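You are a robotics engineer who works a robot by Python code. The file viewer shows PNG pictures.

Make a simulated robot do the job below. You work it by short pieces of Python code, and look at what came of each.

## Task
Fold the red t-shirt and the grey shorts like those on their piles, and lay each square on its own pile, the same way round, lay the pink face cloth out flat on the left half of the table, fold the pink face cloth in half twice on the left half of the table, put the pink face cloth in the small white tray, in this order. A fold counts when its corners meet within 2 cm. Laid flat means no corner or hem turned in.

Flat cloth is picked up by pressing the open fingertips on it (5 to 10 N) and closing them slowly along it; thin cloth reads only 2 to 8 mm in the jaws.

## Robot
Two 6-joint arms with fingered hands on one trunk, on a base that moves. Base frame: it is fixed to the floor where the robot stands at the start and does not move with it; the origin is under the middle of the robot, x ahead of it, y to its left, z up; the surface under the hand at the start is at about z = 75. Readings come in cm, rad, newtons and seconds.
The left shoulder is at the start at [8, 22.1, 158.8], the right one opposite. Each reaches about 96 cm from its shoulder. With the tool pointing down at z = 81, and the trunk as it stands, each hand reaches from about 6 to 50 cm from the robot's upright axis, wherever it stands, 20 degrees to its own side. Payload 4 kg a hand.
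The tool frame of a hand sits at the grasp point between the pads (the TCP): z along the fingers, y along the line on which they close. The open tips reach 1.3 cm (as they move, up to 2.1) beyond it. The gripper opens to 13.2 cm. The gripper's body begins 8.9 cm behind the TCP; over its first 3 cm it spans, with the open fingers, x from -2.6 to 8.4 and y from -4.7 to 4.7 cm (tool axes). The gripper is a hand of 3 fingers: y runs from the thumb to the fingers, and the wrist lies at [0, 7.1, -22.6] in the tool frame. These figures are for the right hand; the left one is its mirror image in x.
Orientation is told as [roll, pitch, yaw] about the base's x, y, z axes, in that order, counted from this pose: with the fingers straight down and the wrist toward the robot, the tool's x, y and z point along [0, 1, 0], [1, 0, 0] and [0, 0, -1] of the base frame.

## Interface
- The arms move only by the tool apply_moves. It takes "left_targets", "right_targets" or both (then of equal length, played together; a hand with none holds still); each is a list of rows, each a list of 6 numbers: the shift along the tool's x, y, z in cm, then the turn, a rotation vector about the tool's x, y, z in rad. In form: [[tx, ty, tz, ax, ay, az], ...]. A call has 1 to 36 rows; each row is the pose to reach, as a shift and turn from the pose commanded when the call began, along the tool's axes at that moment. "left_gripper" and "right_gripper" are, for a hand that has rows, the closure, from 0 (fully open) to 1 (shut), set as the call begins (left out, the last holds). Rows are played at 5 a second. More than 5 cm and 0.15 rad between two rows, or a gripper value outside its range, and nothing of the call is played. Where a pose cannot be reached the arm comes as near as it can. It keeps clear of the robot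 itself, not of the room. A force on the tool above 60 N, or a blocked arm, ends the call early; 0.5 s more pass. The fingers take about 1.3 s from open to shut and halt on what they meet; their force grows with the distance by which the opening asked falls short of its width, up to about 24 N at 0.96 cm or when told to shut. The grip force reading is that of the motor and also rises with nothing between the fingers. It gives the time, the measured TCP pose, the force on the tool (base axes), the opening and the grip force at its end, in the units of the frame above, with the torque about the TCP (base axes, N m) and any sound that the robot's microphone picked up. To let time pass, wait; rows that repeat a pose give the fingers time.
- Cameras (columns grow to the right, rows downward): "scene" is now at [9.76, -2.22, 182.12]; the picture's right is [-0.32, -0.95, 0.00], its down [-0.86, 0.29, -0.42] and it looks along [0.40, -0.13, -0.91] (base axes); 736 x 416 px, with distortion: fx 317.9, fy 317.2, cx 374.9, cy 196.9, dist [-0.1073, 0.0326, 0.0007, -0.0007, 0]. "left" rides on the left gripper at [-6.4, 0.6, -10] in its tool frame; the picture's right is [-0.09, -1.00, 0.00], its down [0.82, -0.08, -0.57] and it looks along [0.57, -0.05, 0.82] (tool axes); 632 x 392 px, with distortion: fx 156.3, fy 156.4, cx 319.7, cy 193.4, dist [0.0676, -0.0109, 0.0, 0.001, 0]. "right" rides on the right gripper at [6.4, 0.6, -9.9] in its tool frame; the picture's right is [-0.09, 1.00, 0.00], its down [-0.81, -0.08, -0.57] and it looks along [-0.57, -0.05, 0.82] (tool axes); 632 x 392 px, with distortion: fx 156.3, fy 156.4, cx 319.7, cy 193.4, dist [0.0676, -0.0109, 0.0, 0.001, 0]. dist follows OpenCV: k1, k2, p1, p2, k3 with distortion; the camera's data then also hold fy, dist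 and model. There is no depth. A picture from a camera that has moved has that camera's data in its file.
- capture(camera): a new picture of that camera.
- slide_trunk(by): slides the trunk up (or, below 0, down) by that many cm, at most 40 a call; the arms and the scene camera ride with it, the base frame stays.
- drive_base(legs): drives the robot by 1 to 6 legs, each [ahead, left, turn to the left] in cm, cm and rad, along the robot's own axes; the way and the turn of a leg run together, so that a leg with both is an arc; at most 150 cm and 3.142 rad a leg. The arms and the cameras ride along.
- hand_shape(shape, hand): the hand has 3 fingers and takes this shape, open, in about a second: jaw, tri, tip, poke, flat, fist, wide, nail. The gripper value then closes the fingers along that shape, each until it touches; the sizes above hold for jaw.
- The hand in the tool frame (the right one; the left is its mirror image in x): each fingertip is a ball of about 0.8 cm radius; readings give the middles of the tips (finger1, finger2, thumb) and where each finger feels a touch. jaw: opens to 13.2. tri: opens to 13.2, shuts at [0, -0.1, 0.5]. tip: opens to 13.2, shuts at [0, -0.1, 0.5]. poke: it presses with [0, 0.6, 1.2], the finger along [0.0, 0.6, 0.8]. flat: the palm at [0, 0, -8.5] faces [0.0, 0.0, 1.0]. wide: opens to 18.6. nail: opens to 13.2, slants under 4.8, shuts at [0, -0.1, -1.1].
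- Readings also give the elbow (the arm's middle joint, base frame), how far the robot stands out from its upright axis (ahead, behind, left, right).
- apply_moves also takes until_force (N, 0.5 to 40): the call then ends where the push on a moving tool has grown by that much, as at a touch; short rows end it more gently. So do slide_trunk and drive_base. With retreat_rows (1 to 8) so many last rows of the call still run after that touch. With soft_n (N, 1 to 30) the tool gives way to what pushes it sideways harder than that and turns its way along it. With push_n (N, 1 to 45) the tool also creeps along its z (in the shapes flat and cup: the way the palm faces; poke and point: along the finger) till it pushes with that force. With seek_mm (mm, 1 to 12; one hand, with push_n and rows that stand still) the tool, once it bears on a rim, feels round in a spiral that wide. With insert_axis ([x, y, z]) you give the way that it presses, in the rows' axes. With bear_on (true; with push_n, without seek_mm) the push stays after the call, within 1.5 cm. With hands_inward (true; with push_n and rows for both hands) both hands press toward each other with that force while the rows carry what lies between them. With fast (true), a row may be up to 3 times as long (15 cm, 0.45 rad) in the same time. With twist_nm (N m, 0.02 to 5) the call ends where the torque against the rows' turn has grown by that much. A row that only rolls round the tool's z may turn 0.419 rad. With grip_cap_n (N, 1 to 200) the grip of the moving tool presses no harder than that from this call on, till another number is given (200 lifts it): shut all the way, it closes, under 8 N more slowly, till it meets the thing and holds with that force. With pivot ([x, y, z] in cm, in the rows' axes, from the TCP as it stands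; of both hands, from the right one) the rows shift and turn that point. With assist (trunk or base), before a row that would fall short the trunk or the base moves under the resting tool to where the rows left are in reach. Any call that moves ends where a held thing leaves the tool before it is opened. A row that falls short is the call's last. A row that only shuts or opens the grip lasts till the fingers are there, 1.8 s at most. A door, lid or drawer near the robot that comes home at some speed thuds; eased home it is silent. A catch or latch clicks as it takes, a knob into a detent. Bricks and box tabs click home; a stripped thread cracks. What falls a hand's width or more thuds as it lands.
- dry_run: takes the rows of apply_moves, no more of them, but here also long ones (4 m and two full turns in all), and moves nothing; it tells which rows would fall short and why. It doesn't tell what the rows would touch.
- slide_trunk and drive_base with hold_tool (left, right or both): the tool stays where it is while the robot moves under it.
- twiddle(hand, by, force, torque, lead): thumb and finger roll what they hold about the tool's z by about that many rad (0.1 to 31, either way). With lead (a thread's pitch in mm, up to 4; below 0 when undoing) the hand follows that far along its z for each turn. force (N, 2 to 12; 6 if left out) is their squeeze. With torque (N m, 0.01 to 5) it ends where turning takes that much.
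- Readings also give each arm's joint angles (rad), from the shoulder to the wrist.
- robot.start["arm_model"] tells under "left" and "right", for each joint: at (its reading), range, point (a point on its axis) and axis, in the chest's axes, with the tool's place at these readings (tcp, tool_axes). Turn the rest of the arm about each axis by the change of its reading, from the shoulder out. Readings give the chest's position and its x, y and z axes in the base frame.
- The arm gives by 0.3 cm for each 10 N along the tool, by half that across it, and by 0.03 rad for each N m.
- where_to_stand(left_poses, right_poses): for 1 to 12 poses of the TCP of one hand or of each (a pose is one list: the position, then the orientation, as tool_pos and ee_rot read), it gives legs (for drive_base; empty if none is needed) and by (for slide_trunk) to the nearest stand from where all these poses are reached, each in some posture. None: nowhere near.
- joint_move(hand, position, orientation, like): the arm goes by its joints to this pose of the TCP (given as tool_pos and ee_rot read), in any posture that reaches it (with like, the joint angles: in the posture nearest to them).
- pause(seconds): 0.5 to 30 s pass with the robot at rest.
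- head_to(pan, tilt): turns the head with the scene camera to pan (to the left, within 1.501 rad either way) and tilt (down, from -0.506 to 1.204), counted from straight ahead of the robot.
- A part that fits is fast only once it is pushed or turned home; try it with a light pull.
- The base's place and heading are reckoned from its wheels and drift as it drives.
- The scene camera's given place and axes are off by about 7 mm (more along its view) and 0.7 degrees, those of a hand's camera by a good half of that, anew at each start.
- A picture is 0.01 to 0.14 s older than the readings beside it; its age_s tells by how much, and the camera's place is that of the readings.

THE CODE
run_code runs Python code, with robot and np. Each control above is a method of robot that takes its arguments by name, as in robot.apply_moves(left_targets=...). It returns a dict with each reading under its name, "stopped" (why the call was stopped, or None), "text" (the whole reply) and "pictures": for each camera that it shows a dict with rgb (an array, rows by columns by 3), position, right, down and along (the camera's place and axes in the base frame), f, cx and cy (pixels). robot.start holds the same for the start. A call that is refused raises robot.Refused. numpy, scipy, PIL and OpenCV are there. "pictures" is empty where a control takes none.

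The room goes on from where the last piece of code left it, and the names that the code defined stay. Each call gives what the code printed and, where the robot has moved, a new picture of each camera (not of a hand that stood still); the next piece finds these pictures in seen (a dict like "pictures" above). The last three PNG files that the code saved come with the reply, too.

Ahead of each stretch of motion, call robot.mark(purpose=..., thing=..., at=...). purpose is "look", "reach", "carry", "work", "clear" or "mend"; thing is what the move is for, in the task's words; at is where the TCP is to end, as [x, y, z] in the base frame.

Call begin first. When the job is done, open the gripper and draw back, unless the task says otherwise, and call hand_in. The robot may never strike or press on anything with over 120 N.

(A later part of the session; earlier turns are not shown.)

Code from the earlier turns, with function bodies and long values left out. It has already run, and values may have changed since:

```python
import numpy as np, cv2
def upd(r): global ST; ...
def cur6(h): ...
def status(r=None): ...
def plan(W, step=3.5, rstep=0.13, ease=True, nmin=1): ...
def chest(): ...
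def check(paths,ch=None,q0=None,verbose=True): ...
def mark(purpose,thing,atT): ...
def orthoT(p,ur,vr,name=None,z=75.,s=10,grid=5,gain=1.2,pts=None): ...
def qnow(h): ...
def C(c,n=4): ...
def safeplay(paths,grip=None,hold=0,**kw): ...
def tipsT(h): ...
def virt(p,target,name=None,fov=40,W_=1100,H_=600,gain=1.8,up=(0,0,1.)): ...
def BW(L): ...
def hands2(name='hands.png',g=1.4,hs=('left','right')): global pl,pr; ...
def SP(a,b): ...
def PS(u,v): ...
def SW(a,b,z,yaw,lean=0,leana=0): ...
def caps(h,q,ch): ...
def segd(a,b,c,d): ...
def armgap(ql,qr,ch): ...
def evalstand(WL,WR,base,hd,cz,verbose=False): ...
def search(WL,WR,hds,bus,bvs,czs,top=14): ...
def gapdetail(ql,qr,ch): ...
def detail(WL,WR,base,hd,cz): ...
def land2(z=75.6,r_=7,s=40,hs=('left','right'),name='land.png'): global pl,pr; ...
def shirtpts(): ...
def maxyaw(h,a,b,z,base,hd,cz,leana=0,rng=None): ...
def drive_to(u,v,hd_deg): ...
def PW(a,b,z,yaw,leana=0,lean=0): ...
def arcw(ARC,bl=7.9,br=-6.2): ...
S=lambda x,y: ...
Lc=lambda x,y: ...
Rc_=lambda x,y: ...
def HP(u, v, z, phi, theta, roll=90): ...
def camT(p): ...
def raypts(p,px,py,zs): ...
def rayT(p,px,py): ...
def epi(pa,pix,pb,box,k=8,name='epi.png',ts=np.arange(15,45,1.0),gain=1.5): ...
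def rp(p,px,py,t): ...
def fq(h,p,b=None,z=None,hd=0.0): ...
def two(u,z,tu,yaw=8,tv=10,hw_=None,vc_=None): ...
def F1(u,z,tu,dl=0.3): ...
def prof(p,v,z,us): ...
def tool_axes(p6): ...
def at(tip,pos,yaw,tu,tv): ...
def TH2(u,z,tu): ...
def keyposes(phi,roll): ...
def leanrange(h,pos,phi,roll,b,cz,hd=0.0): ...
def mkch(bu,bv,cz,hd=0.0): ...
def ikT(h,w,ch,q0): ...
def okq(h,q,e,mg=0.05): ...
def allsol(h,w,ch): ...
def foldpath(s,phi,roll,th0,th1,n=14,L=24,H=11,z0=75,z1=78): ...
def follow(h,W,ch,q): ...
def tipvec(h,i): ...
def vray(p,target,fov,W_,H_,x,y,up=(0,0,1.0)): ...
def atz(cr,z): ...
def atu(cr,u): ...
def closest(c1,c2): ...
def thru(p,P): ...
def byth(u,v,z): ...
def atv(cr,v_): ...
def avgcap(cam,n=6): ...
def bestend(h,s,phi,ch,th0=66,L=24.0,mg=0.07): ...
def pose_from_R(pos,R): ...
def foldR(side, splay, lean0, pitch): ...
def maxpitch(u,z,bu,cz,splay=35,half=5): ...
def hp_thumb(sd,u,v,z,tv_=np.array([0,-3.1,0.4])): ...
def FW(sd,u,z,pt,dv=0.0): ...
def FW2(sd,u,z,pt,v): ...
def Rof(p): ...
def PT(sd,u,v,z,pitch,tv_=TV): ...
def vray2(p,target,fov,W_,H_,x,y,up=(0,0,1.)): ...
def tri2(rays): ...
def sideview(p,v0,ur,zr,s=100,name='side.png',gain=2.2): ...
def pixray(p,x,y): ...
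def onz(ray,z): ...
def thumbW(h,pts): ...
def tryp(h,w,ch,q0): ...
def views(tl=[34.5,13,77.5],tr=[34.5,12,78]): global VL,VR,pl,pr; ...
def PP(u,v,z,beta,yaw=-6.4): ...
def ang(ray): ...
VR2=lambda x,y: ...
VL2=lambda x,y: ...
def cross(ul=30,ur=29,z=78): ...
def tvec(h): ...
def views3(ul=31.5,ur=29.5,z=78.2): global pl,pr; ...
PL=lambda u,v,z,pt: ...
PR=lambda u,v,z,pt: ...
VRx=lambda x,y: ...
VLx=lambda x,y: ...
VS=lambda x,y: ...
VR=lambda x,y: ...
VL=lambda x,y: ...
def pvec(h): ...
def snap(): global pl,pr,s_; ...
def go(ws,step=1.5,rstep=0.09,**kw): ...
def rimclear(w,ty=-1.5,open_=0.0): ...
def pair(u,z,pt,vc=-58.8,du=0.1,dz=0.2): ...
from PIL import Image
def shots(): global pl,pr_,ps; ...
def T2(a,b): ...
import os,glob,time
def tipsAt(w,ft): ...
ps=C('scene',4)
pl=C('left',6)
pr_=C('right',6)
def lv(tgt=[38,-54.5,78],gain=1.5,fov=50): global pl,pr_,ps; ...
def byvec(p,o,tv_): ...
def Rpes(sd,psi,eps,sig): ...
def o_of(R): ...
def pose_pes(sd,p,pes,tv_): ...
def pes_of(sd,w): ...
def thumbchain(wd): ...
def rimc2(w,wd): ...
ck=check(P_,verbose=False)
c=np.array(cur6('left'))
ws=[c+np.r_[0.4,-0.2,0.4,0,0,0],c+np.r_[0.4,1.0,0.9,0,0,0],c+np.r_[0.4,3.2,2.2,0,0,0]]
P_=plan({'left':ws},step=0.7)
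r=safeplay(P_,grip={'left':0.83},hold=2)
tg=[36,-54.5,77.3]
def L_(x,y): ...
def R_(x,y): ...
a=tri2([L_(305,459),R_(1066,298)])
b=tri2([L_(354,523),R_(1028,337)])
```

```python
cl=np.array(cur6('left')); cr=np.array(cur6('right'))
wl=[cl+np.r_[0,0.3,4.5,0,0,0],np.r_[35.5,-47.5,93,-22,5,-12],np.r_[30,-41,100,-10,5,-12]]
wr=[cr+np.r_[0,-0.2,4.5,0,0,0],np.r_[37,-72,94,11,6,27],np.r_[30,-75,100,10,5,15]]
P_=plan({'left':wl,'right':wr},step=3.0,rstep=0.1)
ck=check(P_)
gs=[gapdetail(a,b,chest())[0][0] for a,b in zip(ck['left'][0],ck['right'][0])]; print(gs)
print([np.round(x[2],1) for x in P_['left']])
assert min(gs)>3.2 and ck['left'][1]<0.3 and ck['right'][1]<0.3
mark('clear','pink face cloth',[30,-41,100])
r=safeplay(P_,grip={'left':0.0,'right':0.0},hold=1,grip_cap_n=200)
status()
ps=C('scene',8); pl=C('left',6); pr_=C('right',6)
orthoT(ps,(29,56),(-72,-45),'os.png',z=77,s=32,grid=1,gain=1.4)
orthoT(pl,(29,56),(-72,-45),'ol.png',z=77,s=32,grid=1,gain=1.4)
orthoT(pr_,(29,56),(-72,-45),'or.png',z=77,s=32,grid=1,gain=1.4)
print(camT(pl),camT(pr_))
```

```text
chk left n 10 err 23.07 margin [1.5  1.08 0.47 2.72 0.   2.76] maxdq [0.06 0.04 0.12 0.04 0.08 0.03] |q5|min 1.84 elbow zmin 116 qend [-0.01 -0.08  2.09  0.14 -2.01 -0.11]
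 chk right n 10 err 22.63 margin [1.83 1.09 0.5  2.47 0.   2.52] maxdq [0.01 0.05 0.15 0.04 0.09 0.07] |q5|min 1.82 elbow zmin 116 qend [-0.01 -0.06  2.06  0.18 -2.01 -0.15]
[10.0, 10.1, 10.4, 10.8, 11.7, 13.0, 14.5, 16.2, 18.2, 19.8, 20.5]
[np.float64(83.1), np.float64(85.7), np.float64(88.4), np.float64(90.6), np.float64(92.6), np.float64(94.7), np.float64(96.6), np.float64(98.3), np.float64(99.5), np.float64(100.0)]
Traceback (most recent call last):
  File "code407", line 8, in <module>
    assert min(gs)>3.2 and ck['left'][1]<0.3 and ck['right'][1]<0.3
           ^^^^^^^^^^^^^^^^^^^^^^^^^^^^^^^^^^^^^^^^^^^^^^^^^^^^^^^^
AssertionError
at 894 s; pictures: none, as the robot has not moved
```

```python
wl=[cl+np.r_[0.3,0.3,4.5,0,3,0],np.r_[37,-47.5,92.5,-22,20,-12],np.r_[34,-41,98,-10,34,-12]]
wr=[cr+np.r_[0.3,-0.2,4.5,0,3,0],np.r_[38.5,-72,93.5,11,21,27],np.r_[34,-75,98,10,34,15]]
P_=plan({'left':wl,'right':wr},step=3.0,rstep=0.1)
ck=check(P_)
gs=[gapdetail(a,b,chest())[0][0] for a,b in zip(ck['left'][0],ck['right'][0])]; print(gs)
print([rimc2(x,13.2) for x in P_['left']],[rimc2(x,13.2) for x in P_['right']])
assert min(gs)>3.2 and ck['left'][1]<0.3 and ck['right'][1]<0.3
mark('clear','pink face cloth',[34,-41,98])
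r=safeplay(P_,grip={'left':0.0,'right':0.0},hold=1,grip_cap_n=200)
status()
ps=C('scene',8); pl=C('left',6); pr_=C('right',6)
orthoT(ps,(29,56),(-72,-45),'os.png',z=77,s=32,grid=1,gain=1.4)
orthoT(pl,(29,56),(-72,-45),'ol.png',z=77,s=32,grid=1,gain=1.4)
orthoT(pr_,(29,56),(-72,-45),'or.png',z=77,s=32,grid=1,gain=1.4)
print(camT(pl),camT(pr_))
```

```text
chk left n 10 err 0.00 margin [1.5  0.85 0.46 2.77 0.01 2.77] maxdq [0.06 0.07 0.15 0.03 0.06 0.03] |q5|min 1.84 elbow zmin 116 qend [-0.04 -0.31  2.1   0.09 -1.89 -0.13]
 chk right n 10 err 0.00 margin [1.83 0.87 0.49 2.47 0.01 2.52] maxdq [0.01 0.08 0.17 0.05 0.06 0.05] |q5|min 1.82 elbow zmin 116 qend [-0.02 -0.29  2.08  0.13 -1.89 -0.18]
[10.0, 10.1, 10.3, 11.0, 12.0, 13.2, 14.6, 16.3, 18.2, 19.8, 20.5]
[1.9, 3.87, 6.13, 7.84, 9.0, 9.0, 9.0, 9.0, 9.0, 9.0] [3.01, 5.1, 7.23, 8.78, 9.0, 9.0, 9.0, 9.0, 9.0, 9.0]
t 896.9 stopped None base [ -7.9 -58.1] -0.306 chest z 153.55
  left [ 34.  -40.8  98.   -9.9  33.9 -11.9] F [ 0.6  0.1 -0.1] w 13.1 gf 0.1 q [-0.03 -0.31  2.1   0.09 -1.88 -0.14]
  right [ 34.  -74.9  98.1  10.1  34.   15. ] F [ 0.4 -0.1  0.4] w 13.09 gf 0.0 q [-0.03 -0.29  2.08  0.13 -1.88 -0.18]
[ 27.88 -44.76 107.21] [ 27.04 -71.06 107.31]
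at 897 s; pictures: scene, right, left, os.png, ol.png, or.png
```

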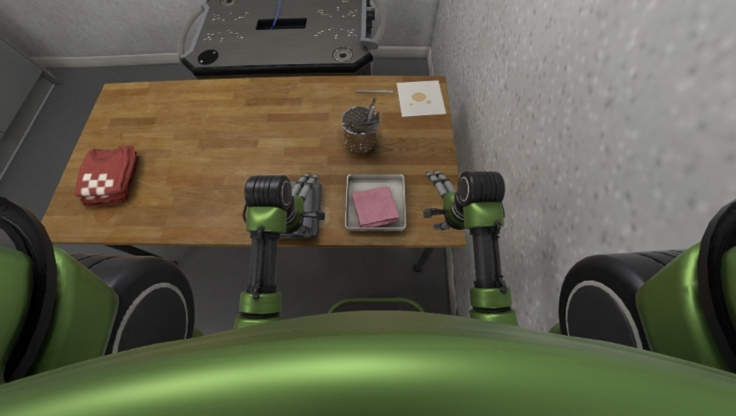

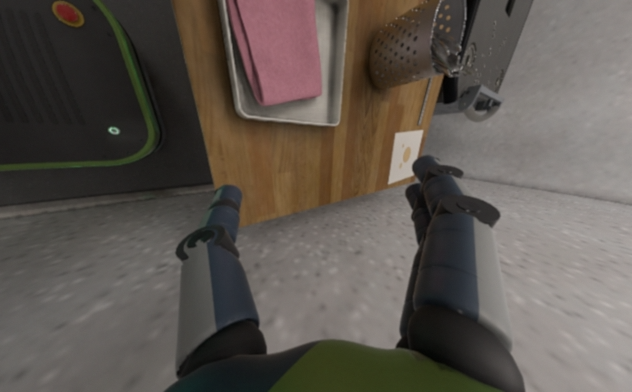

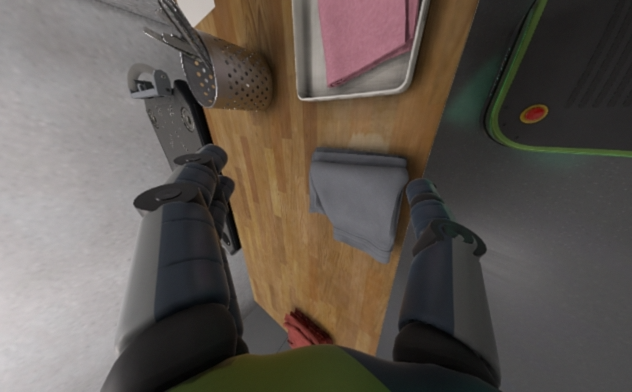

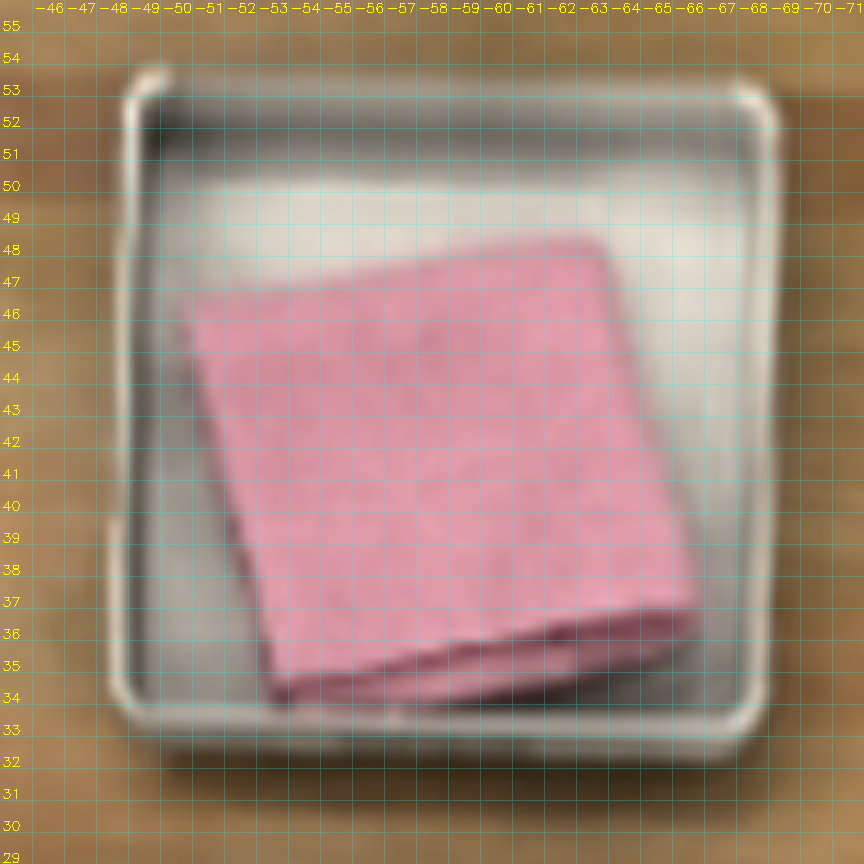

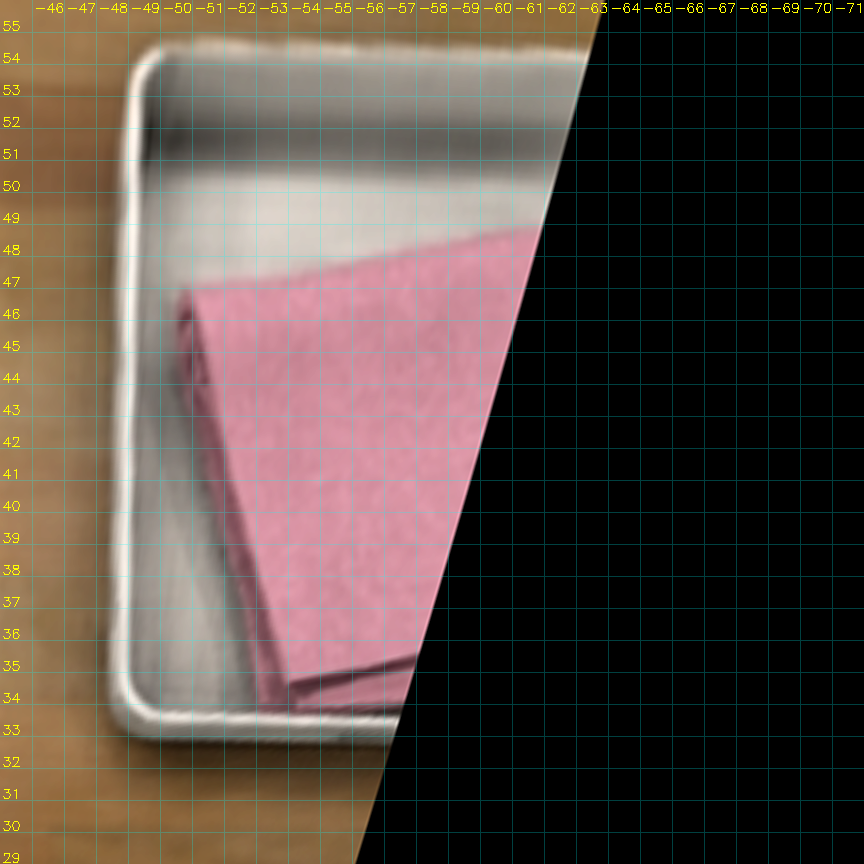

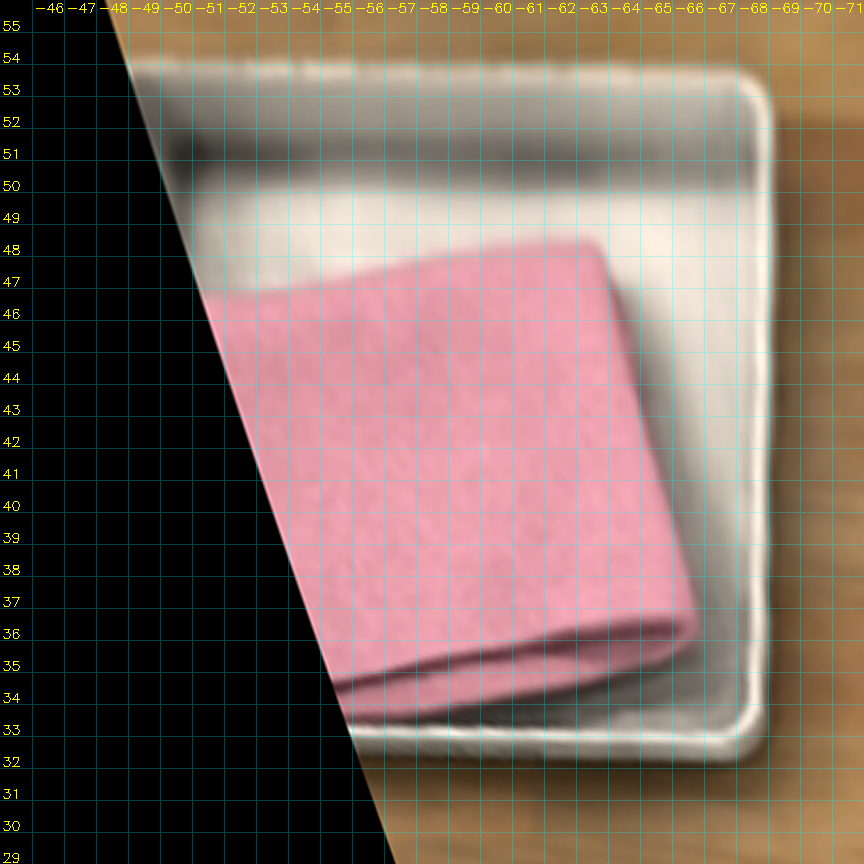

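```python
virt(pl,[41,-29,79],'v1.png',fov=60,W_=1000,H_=800,gain=1.7,up=(1,0,0))
virt(ps,[55,41,79],'v2.png',fov=22,W_=1000,H_=800,gain=1.5,up=(0,0,1))
s0=robot.start['pictures']['scene']
orthoT(s0,(22,105),(-102,65),'o0.png',z=76,s=8,grid=10,gain=1.3)
orthoT(ps,(22,105),(-102,65),'o1.png',z=76,s=8,grid=10,gain=1.3)
a=Image.open('o0.png');b=Image.open('o1.png');im=Image.new('RGB',(a.width,a.height*2));im.paste(a,(0,0));im.paste(b,(0,a.height))
os.remove('o0.png');os.remove('o1.png');im.save('cmp.png')
```

```text
at 897 s; pictures: v1.png, v2.png, cmp.png
```

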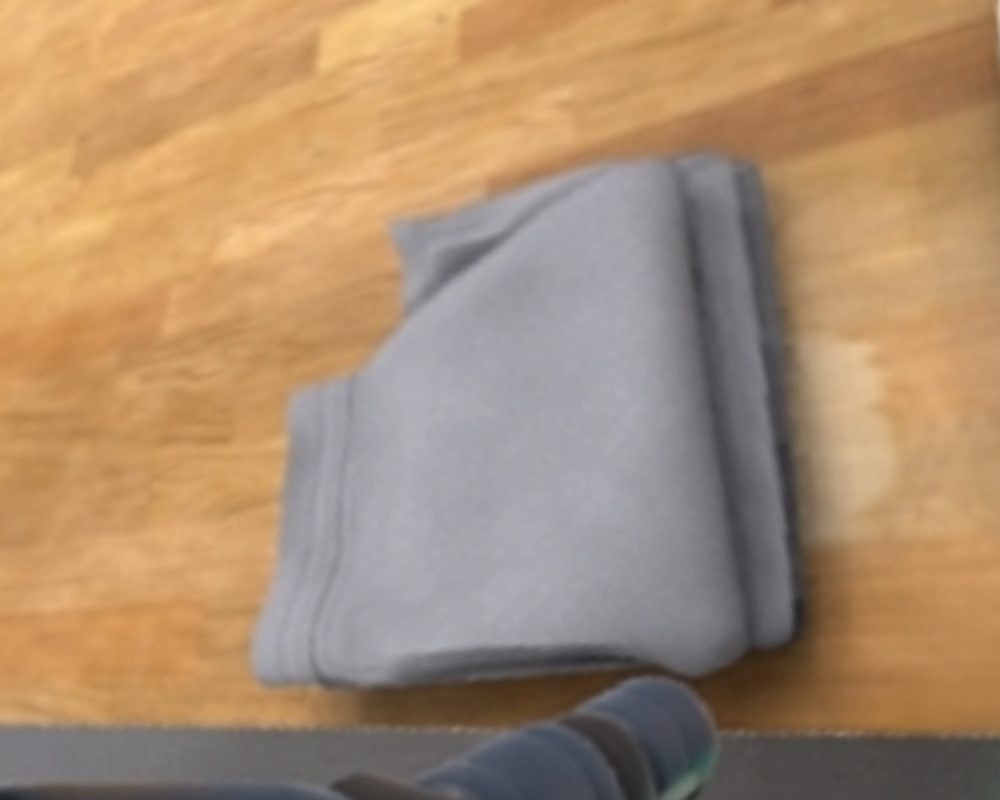

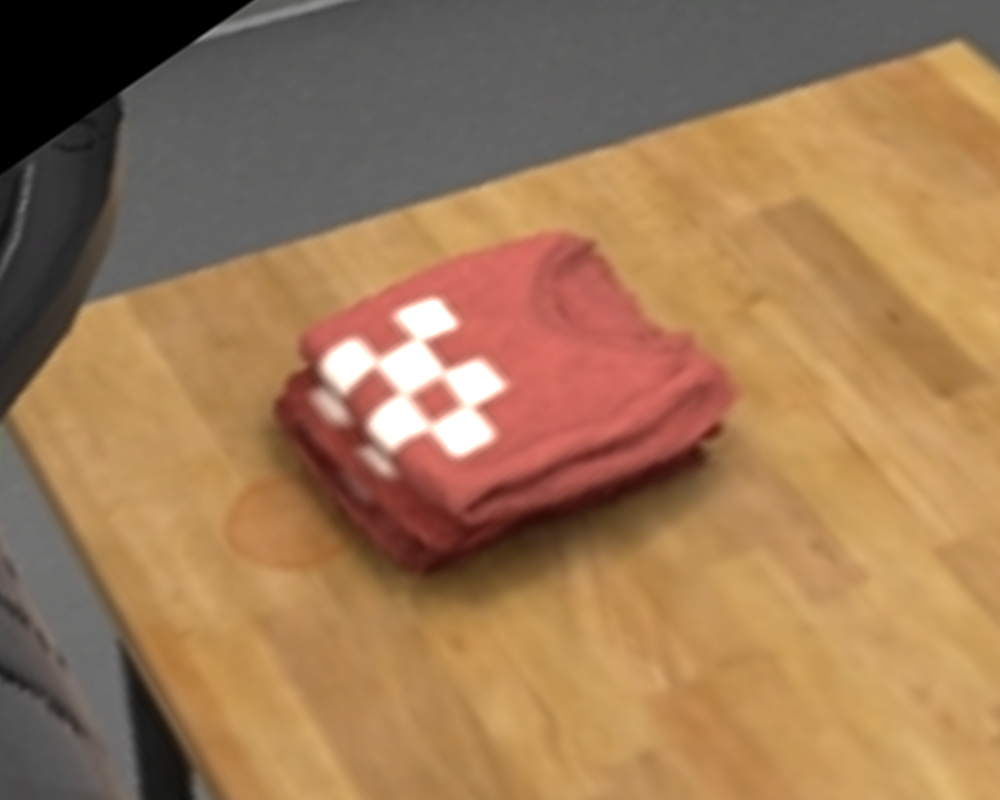

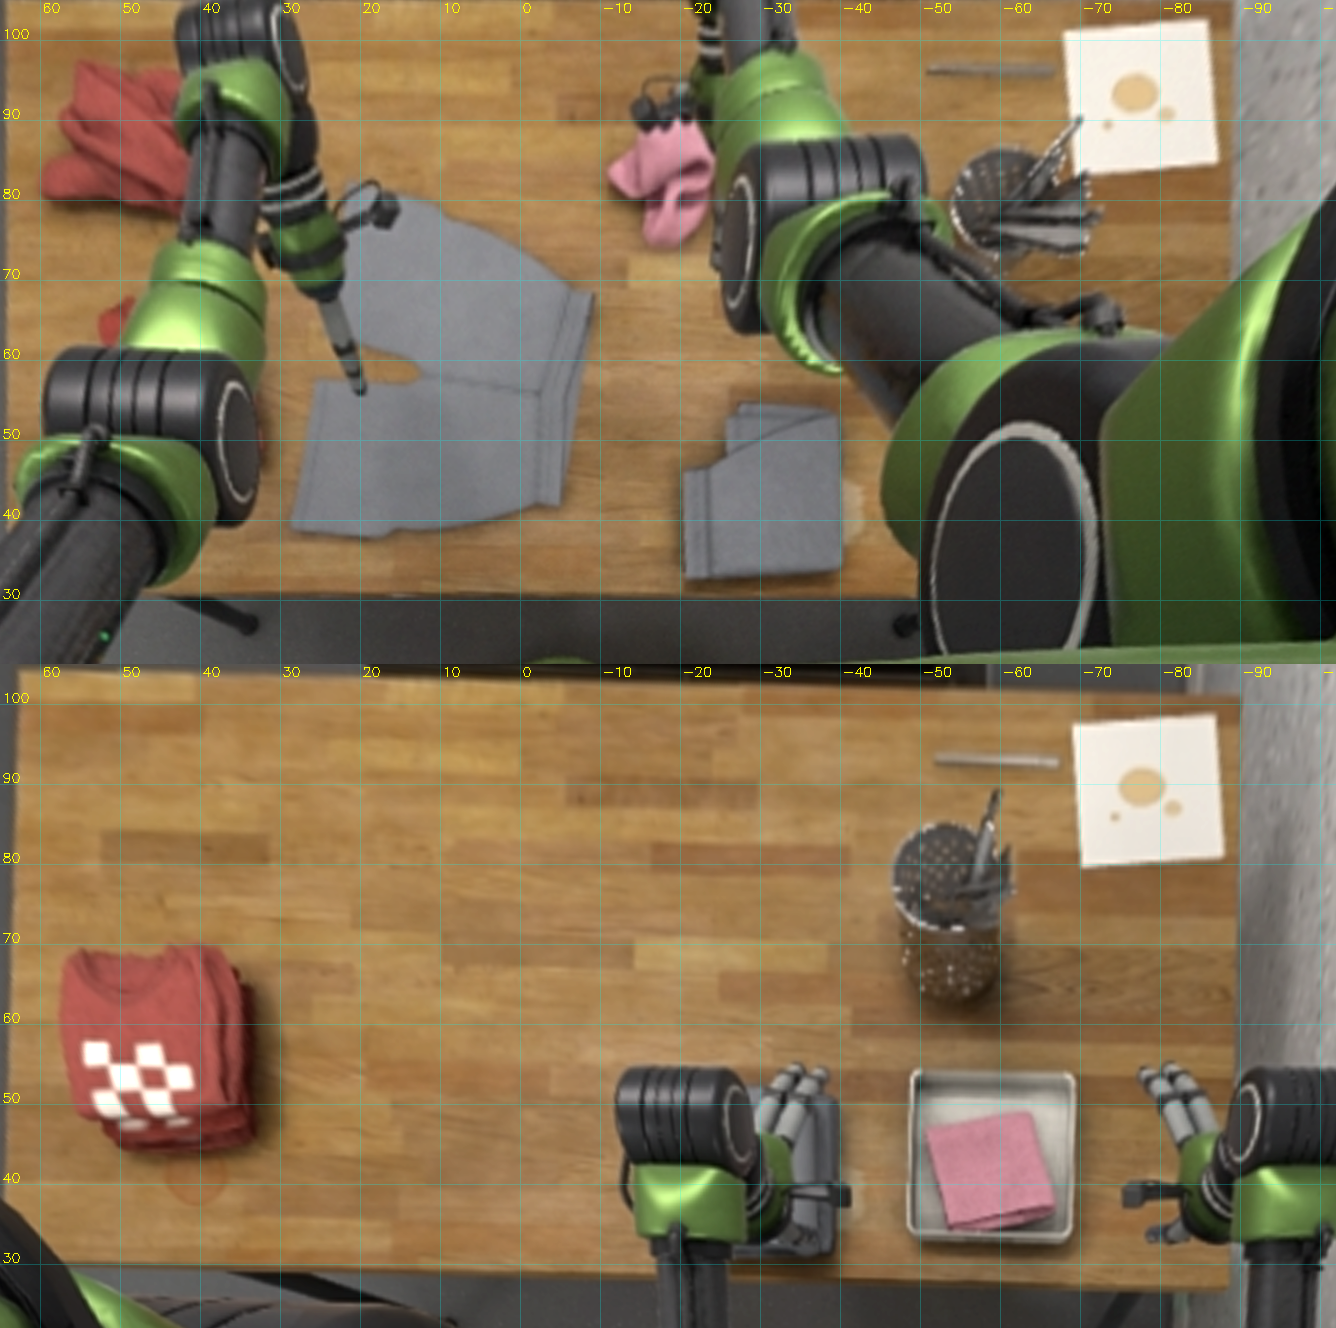

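Request:
hand_in()

```text
Handed in.
```

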